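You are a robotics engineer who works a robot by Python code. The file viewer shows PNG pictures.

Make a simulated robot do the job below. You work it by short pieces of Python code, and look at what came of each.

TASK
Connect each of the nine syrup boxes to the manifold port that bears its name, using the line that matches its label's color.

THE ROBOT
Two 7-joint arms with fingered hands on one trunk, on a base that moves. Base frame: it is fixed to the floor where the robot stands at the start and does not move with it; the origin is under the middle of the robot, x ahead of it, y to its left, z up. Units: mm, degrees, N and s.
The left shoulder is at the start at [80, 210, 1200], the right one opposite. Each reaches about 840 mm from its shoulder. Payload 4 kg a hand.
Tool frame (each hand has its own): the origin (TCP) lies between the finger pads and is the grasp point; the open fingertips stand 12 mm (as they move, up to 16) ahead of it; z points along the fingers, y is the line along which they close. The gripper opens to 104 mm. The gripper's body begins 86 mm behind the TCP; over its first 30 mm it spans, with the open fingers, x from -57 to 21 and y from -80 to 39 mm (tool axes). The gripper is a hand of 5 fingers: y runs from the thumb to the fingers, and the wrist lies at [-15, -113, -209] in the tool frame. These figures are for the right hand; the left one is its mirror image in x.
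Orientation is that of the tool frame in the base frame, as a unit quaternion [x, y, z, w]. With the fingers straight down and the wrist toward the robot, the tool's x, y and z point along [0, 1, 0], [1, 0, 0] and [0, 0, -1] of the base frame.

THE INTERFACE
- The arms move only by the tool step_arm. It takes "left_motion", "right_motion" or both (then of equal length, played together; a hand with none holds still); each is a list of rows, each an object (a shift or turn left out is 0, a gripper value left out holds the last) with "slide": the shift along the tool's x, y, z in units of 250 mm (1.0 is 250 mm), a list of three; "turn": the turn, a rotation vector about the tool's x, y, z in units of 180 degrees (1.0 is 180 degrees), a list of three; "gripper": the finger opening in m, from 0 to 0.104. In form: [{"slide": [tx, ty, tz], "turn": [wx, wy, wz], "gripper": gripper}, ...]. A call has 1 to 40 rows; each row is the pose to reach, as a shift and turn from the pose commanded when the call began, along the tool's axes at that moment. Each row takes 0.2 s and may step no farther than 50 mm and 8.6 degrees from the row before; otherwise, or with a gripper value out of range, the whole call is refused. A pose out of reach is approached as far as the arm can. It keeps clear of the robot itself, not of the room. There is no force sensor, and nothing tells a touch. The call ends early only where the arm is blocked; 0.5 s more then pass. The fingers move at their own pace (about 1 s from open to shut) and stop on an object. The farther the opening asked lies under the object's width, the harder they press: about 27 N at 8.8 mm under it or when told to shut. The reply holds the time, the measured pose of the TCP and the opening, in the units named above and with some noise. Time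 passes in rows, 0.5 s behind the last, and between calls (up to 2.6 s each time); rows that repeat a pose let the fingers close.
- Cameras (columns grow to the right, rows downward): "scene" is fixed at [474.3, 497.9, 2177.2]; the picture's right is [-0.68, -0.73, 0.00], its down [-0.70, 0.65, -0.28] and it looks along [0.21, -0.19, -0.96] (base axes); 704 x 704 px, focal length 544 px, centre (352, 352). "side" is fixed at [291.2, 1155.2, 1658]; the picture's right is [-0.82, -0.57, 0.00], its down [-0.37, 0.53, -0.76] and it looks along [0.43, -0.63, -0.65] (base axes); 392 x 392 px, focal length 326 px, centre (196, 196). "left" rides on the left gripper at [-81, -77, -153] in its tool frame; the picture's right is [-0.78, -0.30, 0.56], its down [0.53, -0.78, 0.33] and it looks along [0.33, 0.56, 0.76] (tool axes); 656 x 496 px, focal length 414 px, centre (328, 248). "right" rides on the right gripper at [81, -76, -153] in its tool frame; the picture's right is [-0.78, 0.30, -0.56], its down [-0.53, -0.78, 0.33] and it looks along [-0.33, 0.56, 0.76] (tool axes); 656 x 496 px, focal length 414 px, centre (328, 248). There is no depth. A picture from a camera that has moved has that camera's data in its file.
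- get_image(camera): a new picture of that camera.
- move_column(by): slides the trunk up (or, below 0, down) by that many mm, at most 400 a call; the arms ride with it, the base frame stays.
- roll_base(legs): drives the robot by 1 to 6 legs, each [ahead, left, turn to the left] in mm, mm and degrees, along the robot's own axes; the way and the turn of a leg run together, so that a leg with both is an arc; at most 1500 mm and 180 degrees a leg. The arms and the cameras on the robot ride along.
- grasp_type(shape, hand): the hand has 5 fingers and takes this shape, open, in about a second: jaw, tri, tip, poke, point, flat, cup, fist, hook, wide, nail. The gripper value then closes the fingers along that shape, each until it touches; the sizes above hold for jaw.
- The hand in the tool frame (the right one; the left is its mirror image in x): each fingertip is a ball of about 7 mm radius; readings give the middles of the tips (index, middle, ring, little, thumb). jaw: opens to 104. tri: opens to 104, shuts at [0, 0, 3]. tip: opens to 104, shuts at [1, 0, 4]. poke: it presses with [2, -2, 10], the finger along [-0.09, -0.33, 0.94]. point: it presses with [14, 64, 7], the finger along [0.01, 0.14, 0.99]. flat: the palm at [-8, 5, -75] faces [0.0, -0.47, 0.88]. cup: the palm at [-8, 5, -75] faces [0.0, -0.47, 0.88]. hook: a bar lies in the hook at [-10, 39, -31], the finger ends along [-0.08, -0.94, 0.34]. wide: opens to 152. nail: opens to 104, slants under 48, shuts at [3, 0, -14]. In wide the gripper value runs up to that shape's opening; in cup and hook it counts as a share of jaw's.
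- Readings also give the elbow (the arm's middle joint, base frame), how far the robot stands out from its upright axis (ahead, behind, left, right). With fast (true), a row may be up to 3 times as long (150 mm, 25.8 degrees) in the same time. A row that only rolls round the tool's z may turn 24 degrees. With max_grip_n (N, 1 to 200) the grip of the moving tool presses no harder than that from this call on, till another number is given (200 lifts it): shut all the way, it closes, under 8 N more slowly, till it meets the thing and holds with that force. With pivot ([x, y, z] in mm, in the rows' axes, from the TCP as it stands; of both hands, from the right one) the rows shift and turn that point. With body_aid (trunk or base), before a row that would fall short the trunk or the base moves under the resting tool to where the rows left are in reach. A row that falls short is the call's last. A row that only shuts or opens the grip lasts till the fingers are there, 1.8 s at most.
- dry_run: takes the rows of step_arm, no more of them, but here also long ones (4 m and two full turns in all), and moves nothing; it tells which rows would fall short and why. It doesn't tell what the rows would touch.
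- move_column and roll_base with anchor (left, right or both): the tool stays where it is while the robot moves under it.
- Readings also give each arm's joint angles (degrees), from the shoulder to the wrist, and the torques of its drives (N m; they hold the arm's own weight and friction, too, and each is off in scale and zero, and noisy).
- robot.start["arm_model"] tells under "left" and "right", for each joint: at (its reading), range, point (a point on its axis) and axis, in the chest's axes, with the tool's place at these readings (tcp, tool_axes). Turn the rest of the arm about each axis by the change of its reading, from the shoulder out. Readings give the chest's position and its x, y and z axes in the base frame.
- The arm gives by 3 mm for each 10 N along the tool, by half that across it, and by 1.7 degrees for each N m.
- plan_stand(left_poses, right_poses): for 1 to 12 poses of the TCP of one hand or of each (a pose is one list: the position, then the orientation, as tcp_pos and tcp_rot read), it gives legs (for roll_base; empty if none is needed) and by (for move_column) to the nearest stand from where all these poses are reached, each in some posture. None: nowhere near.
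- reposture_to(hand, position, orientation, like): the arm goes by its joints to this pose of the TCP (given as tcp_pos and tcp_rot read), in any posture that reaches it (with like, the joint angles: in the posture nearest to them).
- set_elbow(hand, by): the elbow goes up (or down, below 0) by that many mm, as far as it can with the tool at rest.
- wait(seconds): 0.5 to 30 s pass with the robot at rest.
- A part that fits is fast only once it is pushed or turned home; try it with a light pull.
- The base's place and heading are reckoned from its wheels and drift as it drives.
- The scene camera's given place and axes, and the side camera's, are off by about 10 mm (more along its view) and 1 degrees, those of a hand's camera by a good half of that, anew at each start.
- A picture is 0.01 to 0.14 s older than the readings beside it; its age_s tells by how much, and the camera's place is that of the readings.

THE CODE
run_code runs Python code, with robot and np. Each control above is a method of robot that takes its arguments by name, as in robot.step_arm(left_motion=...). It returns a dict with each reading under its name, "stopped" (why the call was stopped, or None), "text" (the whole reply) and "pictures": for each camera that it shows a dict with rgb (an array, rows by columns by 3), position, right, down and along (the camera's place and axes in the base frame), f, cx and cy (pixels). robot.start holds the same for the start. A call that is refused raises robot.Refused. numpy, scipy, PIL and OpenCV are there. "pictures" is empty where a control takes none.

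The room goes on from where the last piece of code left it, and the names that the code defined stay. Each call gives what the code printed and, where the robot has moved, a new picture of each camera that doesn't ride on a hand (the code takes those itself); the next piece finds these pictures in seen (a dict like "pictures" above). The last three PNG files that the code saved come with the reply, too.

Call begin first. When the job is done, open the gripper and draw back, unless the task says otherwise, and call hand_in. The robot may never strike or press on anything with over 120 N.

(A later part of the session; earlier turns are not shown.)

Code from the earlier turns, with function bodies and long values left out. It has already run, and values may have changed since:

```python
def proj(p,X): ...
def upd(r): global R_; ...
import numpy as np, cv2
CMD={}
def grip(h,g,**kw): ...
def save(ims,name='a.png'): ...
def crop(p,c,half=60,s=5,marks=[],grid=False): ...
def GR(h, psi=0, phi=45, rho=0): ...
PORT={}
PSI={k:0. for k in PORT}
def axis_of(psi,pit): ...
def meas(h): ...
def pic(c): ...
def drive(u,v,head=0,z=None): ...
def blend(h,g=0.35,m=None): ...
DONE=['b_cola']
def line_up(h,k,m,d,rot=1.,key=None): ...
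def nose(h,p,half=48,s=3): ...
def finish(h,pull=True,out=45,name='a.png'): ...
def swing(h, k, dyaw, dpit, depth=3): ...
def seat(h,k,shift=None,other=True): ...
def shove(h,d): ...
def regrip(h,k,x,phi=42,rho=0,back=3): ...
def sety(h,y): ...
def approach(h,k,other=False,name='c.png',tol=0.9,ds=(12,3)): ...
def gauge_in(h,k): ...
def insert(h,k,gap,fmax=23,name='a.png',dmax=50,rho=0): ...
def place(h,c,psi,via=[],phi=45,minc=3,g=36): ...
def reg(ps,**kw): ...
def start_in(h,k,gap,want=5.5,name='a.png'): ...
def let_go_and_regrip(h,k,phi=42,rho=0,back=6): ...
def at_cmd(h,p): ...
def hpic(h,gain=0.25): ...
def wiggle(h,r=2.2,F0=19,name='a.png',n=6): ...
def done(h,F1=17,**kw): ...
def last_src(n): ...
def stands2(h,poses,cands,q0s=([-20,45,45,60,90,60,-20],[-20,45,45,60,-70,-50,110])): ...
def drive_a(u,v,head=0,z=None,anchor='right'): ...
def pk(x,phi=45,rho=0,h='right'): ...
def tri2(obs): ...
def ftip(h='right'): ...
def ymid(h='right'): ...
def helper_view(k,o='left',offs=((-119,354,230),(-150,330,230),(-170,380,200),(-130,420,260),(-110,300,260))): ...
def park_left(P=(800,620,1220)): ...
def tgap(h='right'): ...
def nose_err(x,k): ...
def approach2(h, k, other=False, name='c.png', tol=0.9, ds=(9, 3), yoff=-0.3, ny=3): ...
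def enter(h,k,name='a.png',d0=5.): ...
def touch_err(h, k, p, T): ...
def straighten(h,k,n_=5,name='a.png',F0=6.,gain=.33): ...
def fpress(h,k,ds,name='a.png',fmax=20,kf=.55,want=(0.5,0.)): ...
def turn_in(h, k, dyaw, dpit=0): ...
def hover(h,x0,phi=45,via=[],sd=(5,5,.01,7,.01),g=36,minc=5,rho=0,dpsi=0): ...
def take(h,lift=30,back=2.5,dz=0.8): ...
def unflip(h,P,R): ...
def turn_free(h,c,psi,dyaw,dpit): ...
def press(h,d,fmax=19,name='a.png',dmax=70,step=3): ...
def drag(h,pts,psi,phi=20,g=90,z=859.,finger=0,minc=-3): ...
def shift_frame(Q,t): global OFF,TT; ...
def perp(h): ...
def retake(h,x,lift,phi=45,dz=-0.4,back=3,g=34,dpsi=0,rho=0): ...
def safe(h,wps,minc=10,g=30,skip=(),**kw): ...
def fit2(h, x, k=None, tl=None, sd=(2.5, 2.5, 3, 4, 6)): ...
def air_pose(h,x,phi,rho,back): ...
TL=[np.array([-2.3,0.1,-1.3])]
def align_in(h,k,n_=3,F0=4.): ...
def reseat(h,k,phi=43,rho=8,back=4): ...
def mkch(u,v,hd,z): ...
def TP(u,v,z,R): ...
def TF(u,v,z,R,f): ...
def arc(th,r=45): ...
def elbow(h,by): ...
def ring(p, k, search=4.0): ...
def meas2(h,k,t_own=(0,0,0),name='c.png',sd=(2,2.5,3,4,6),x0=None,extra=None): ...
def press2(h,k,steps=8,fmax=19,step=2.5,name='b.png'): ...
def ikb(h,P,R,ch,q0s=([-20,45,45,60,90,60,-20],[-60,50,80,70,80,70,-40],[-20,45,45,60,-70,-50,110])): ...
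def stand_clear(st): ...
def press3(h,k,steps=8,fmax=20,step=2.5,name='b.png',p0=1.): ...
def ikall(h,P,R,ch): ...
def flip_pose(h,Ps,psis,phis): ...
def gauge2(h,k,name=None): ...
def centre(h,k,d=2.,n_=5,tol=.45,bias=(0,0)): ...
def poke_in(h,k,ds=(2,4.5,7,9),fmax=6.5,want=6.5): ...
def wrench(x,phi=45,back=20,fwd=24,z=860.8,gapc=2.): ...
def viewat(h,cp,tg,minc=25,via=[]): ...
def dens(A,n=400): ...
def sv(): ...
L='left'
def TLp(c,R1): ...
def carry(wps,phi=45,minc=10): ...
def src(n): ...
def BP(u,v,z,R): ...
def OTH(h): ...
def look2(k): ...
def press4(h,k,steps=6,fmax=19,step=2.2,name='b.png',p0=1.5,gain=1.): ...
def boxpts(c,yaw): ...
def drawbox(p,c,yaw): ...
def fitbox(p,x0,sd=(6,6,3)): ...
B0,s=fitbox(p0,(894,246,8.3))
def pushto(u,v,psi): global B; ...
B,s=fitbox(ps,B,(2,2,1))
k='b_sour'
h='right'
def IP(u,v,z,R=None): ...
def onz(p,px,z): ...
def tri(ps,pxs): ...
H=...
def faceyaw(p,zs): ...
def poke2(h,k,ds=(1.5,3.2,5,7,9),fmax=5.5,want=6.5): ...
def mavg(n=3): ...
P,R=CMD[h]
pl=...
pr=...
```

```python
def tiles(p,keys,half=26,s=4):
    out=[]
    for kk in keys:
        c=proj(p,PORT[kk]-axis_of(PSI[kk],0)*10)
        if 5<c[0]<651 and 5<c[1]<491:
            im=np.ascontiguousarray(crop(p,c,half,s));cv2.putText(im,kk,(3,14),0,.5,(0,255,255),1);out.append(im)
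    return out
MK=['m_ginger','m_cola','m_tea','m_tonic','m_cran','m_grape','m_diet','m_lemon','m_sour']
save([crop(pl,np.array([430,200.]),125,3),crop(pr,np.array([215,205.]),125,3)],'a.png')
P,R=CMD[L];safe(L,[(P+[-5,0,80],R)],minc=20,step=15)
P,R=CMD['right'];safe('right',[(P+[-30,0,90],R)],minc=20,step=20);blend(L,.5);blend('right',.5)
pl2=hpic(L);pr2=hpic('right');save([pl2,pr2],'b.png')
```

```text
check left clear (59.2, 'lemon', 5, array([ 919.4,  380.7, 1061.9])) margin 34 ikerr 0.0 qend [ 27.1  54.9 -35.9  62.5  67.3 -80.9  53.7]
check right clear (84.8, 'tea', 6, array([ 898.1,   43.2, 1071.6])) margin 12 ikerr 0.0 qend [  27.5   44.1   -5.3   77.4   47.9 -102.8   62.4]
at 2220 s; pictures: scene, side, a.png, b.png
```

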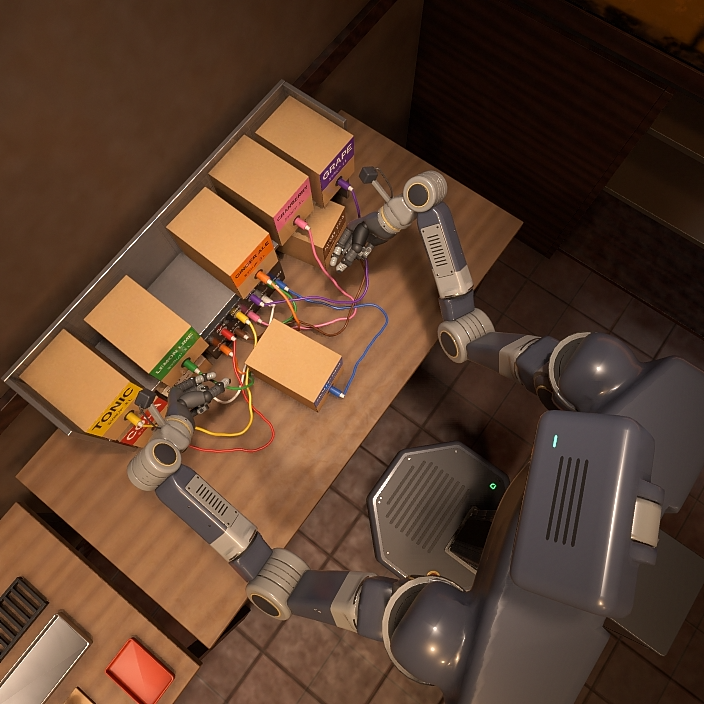

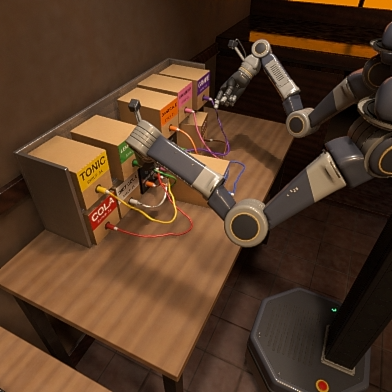

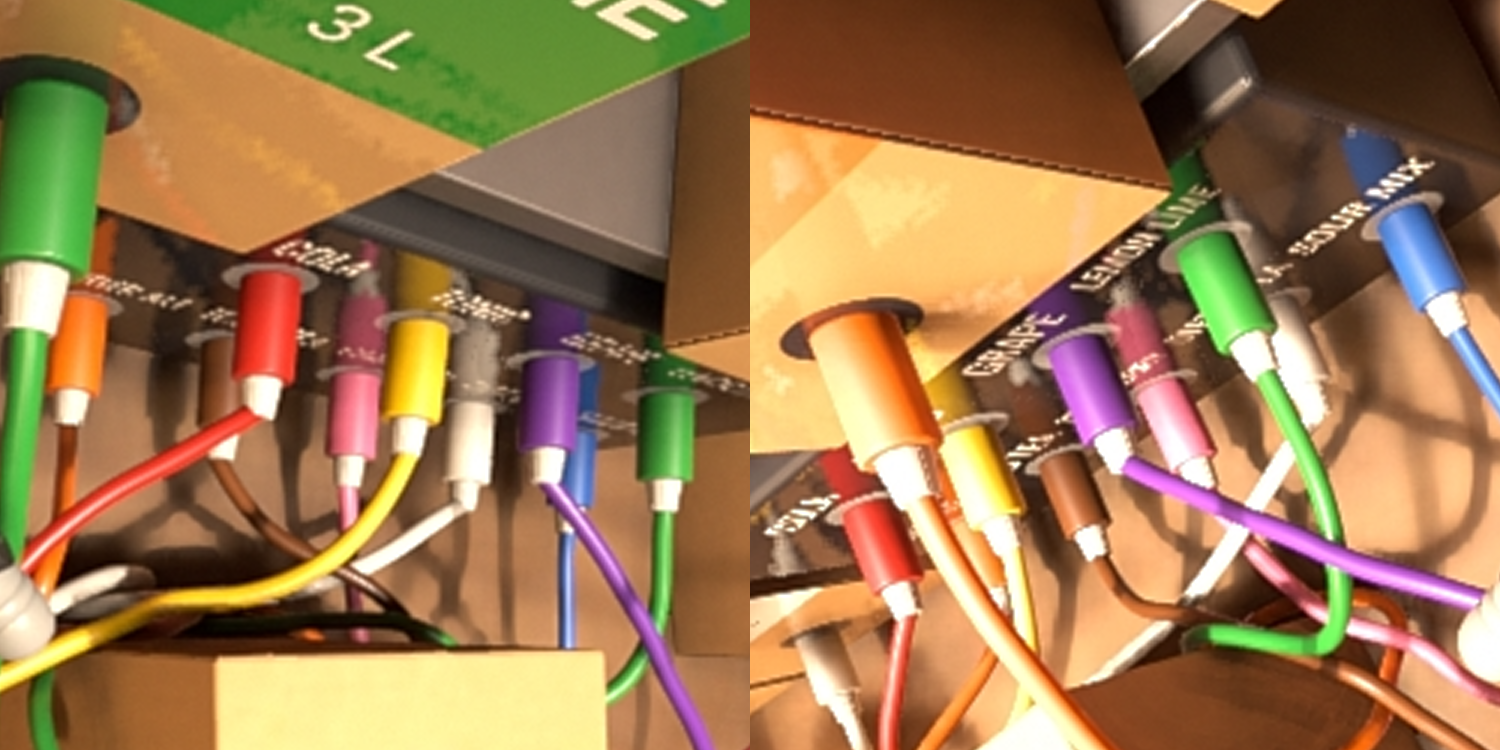

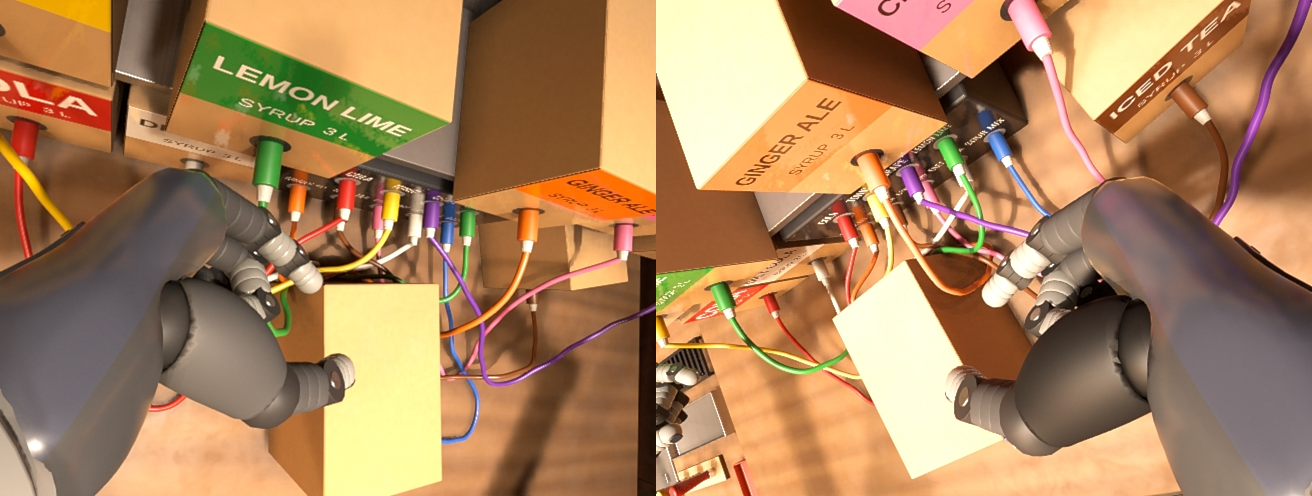

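```python
safe(L,[(np.array([820,420,1180.]),CMD[L][1])],minc=25);safe('right',[(np.array([800,20,1160.]),CMD['right'][1])],minc=25)
pl=None
for cp in [(860,660,1260),(840,640,1270),(820,600,1280)]:
    pl=viewat(L,cp,(1040,480,970),minc=40)
    if pl is not None:break
pr=None
for cp in [(860,-230,1290),(840,-200,1290),(820,-180,1290)]:
    pr=viewat('right',cp,(1020,-90,980),minc=40)
    if pr is not None:break
save([pl,pr],'a.png')
save(tiles(pl,['b_tonic','b_cola','b_lemon','b_diet'],30,3)+tiles(pr,['b_ginger','b_cran','b_grape','b_tea'],30,3),'b.png')
```

```text
check left clear (86.1, 'lemon', 5, array([ 892.8,  390.2, 1130.5])) margin 22 ikerr 0.0 qend [ 43.7  52.1 -40.   88.   73.8 -93.5  65.3]
check right clear (153.0, 'cran', 5, array([ 851.7,   36.3, 1141.3])) margin 6 ikerr 0.0 qend [  49.5   41.9  -25.    93.5   64.5 -106.5   72.3]
view [ 885.  592. 1085.] 13
check left clear (114.3, 'wallL', 5, array([ 884.7,  592.3, 1085. ])) margin 21 ikerr 0.0 qend [ 51.1  54.  -39.   60.3  70.6 -80.8  33.7]
view [ 869. -160. 1114.] 14
check right clear (120.4, 'grape', 5, array([ 868.7, -160.3, 1114.3])) margin 7 ikerr 0.0 qend [ 60.1  57.6 -34.4  61.8  63.6 -90.9  49.8]
at 2227 s; pictures: scene, side, a.png, b.png
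```

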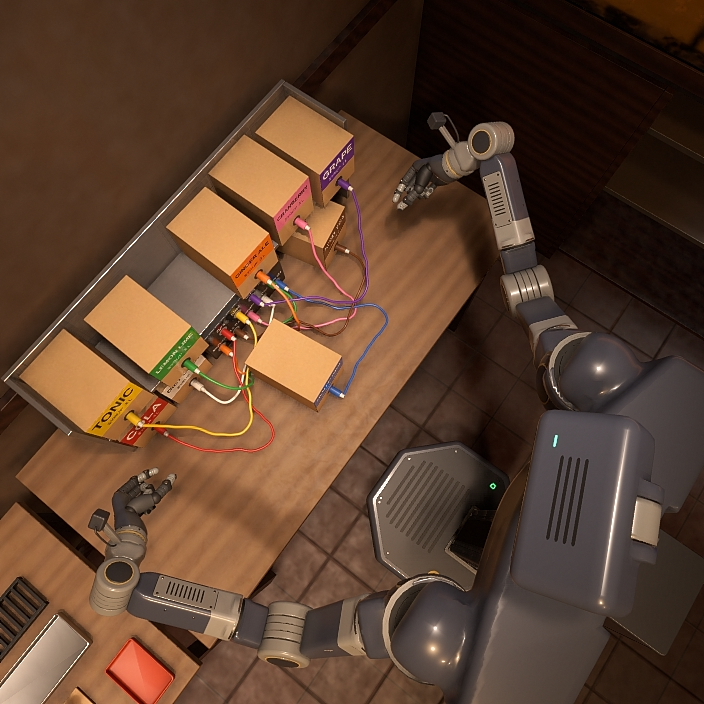

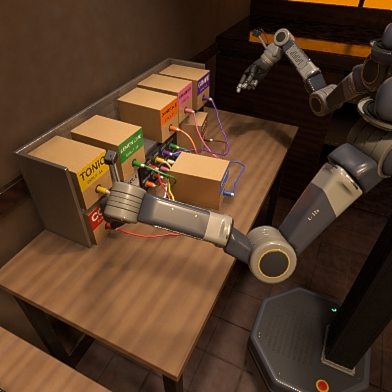

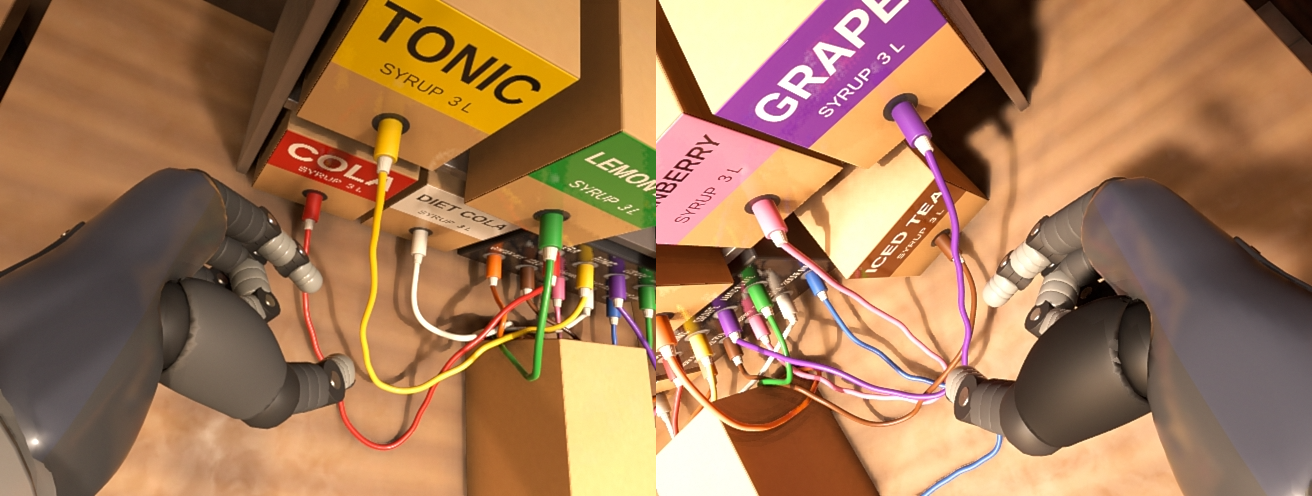

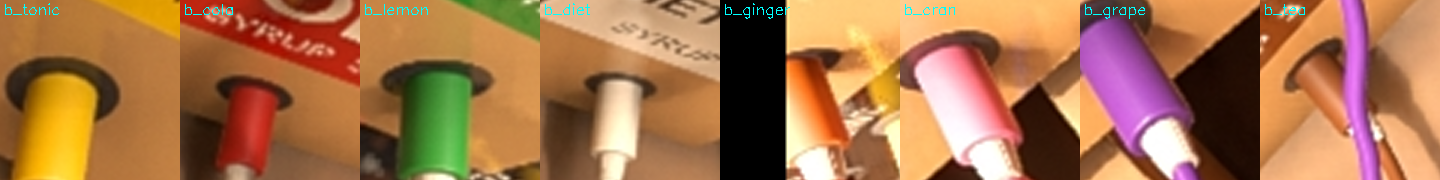

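```python
safe(L,[(np.array([780,560,1170.]),GR(L,-45,52))],minc=25);safe('right',[(np.array([780,-60,1170.]),GR('right',45,52))],minc=25)
print(stand_clear((60,200,0,1335)))
drive(60,200,0,1335)
grip(L,100);grip('right',100);upd(robot.wait(seconds=3))
ps=pic('scene');s0=robot.start['pictures']['scene']['rgb']
print(meas(L)[0],meas('right')[0],ftip(L),ftip('right'))
print('sour',fitbox(ps,B,(2,2,1)),B0)
a=cv2.resize(s0[70:480,0:420],None,fx=1.6,fy=1.6,interpolation=cv2.INTER_CUBIC);b=cv2.resize(ps['rgb'][70:480,0:420],None,fx=1.6,fy=1.6,interpolation=cv2.INTER_CUBIC)
save([a,b],'a.png');save([(s0.astype(float)*.5+ps['rgb']*.5).astype(np.uint8)],'b.png')
```

```text
check left clear (146.4, 'wallL', 5, array([ 858.8,  584.8, 1106.4])) margin 24 ikerr 0.0 qend [ 63.2  20.9 -34.9 122.6  35.2 -80.   51.9]
check right clear (144.7, 'grape', 3, array([ 846.2, -135.2, 1127.2])) margin 20 ikerr 0.0 qend [ 62.   18.3 -26.5 124.1  35.5 -82.8  48. ]
{'left': ((313.8, 'table', 1), array([ 545.,  492., 1173.]), array([ 167.,  498., 1049.])), 'right': ((316.4, 'table', 1), array([ 528., -129., 1171.]), array([ 172.,  -73., 1043.]))}
chest [  63.3  199.9 1334.1] 1.7
[ 541.3  506.7 1170.9] [ 543.3 -113.6 1170.8] (array([-0.4, 57. ,  3.2]), array([  0. , -57.7,   1.8]), 97.0) (array([ 0.4, 57.4,  3.5]), array([ -0.7, -58.6,   1.6]), 92.2)
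sour (array([862.6, 236.7,   6.2]), np.float32(0.8374275)) [886.9 245.5   8.7]
at 2242 s; pictures: scene, side, a.png, b.png
```

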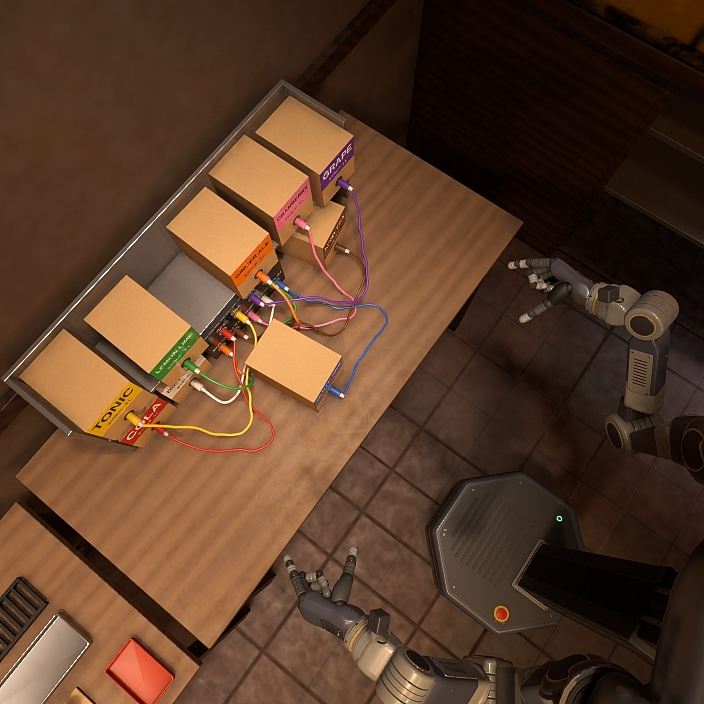

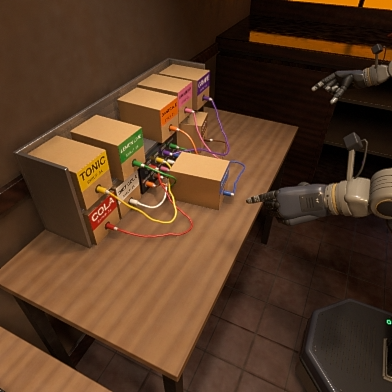

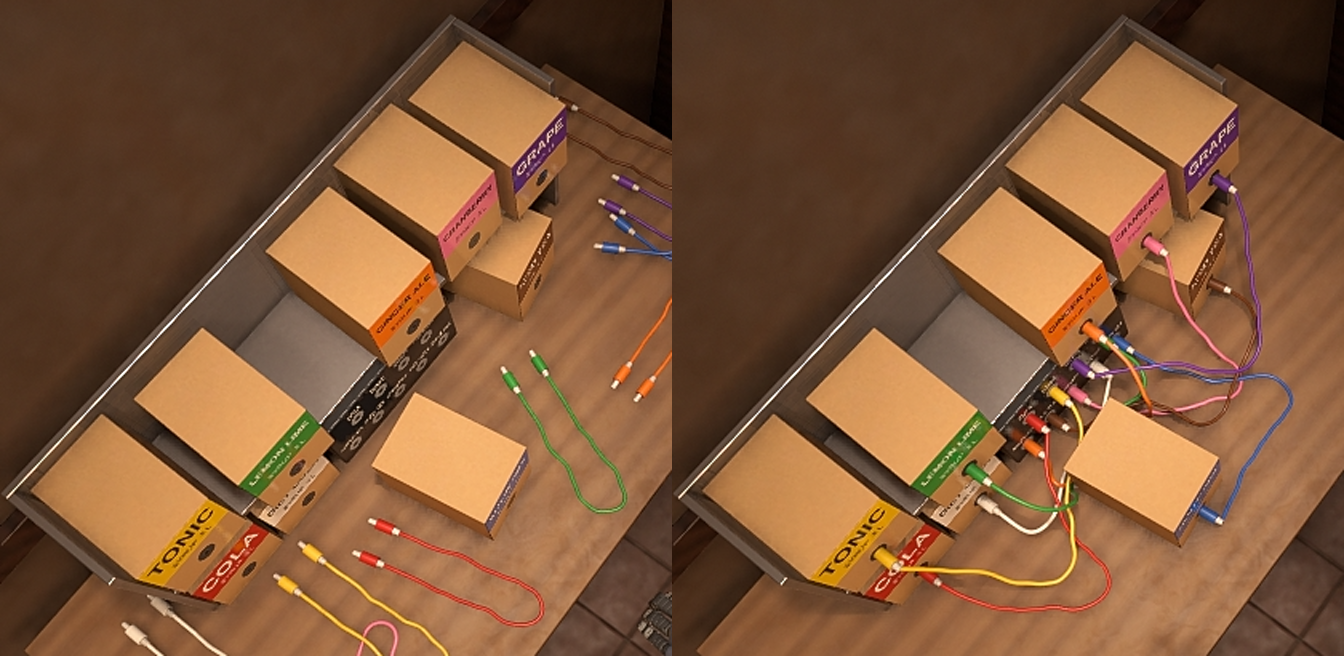

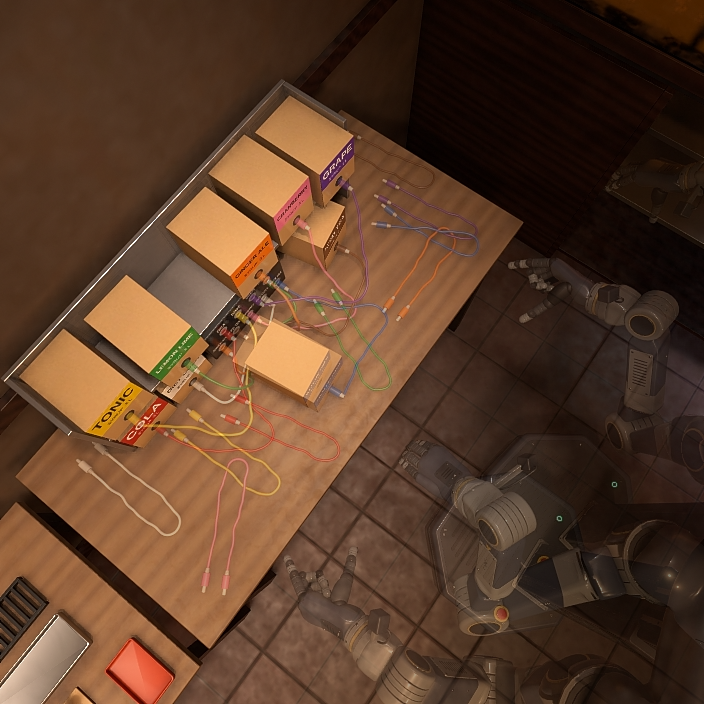

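Request:
hand_in()

```text
Handed in.
```

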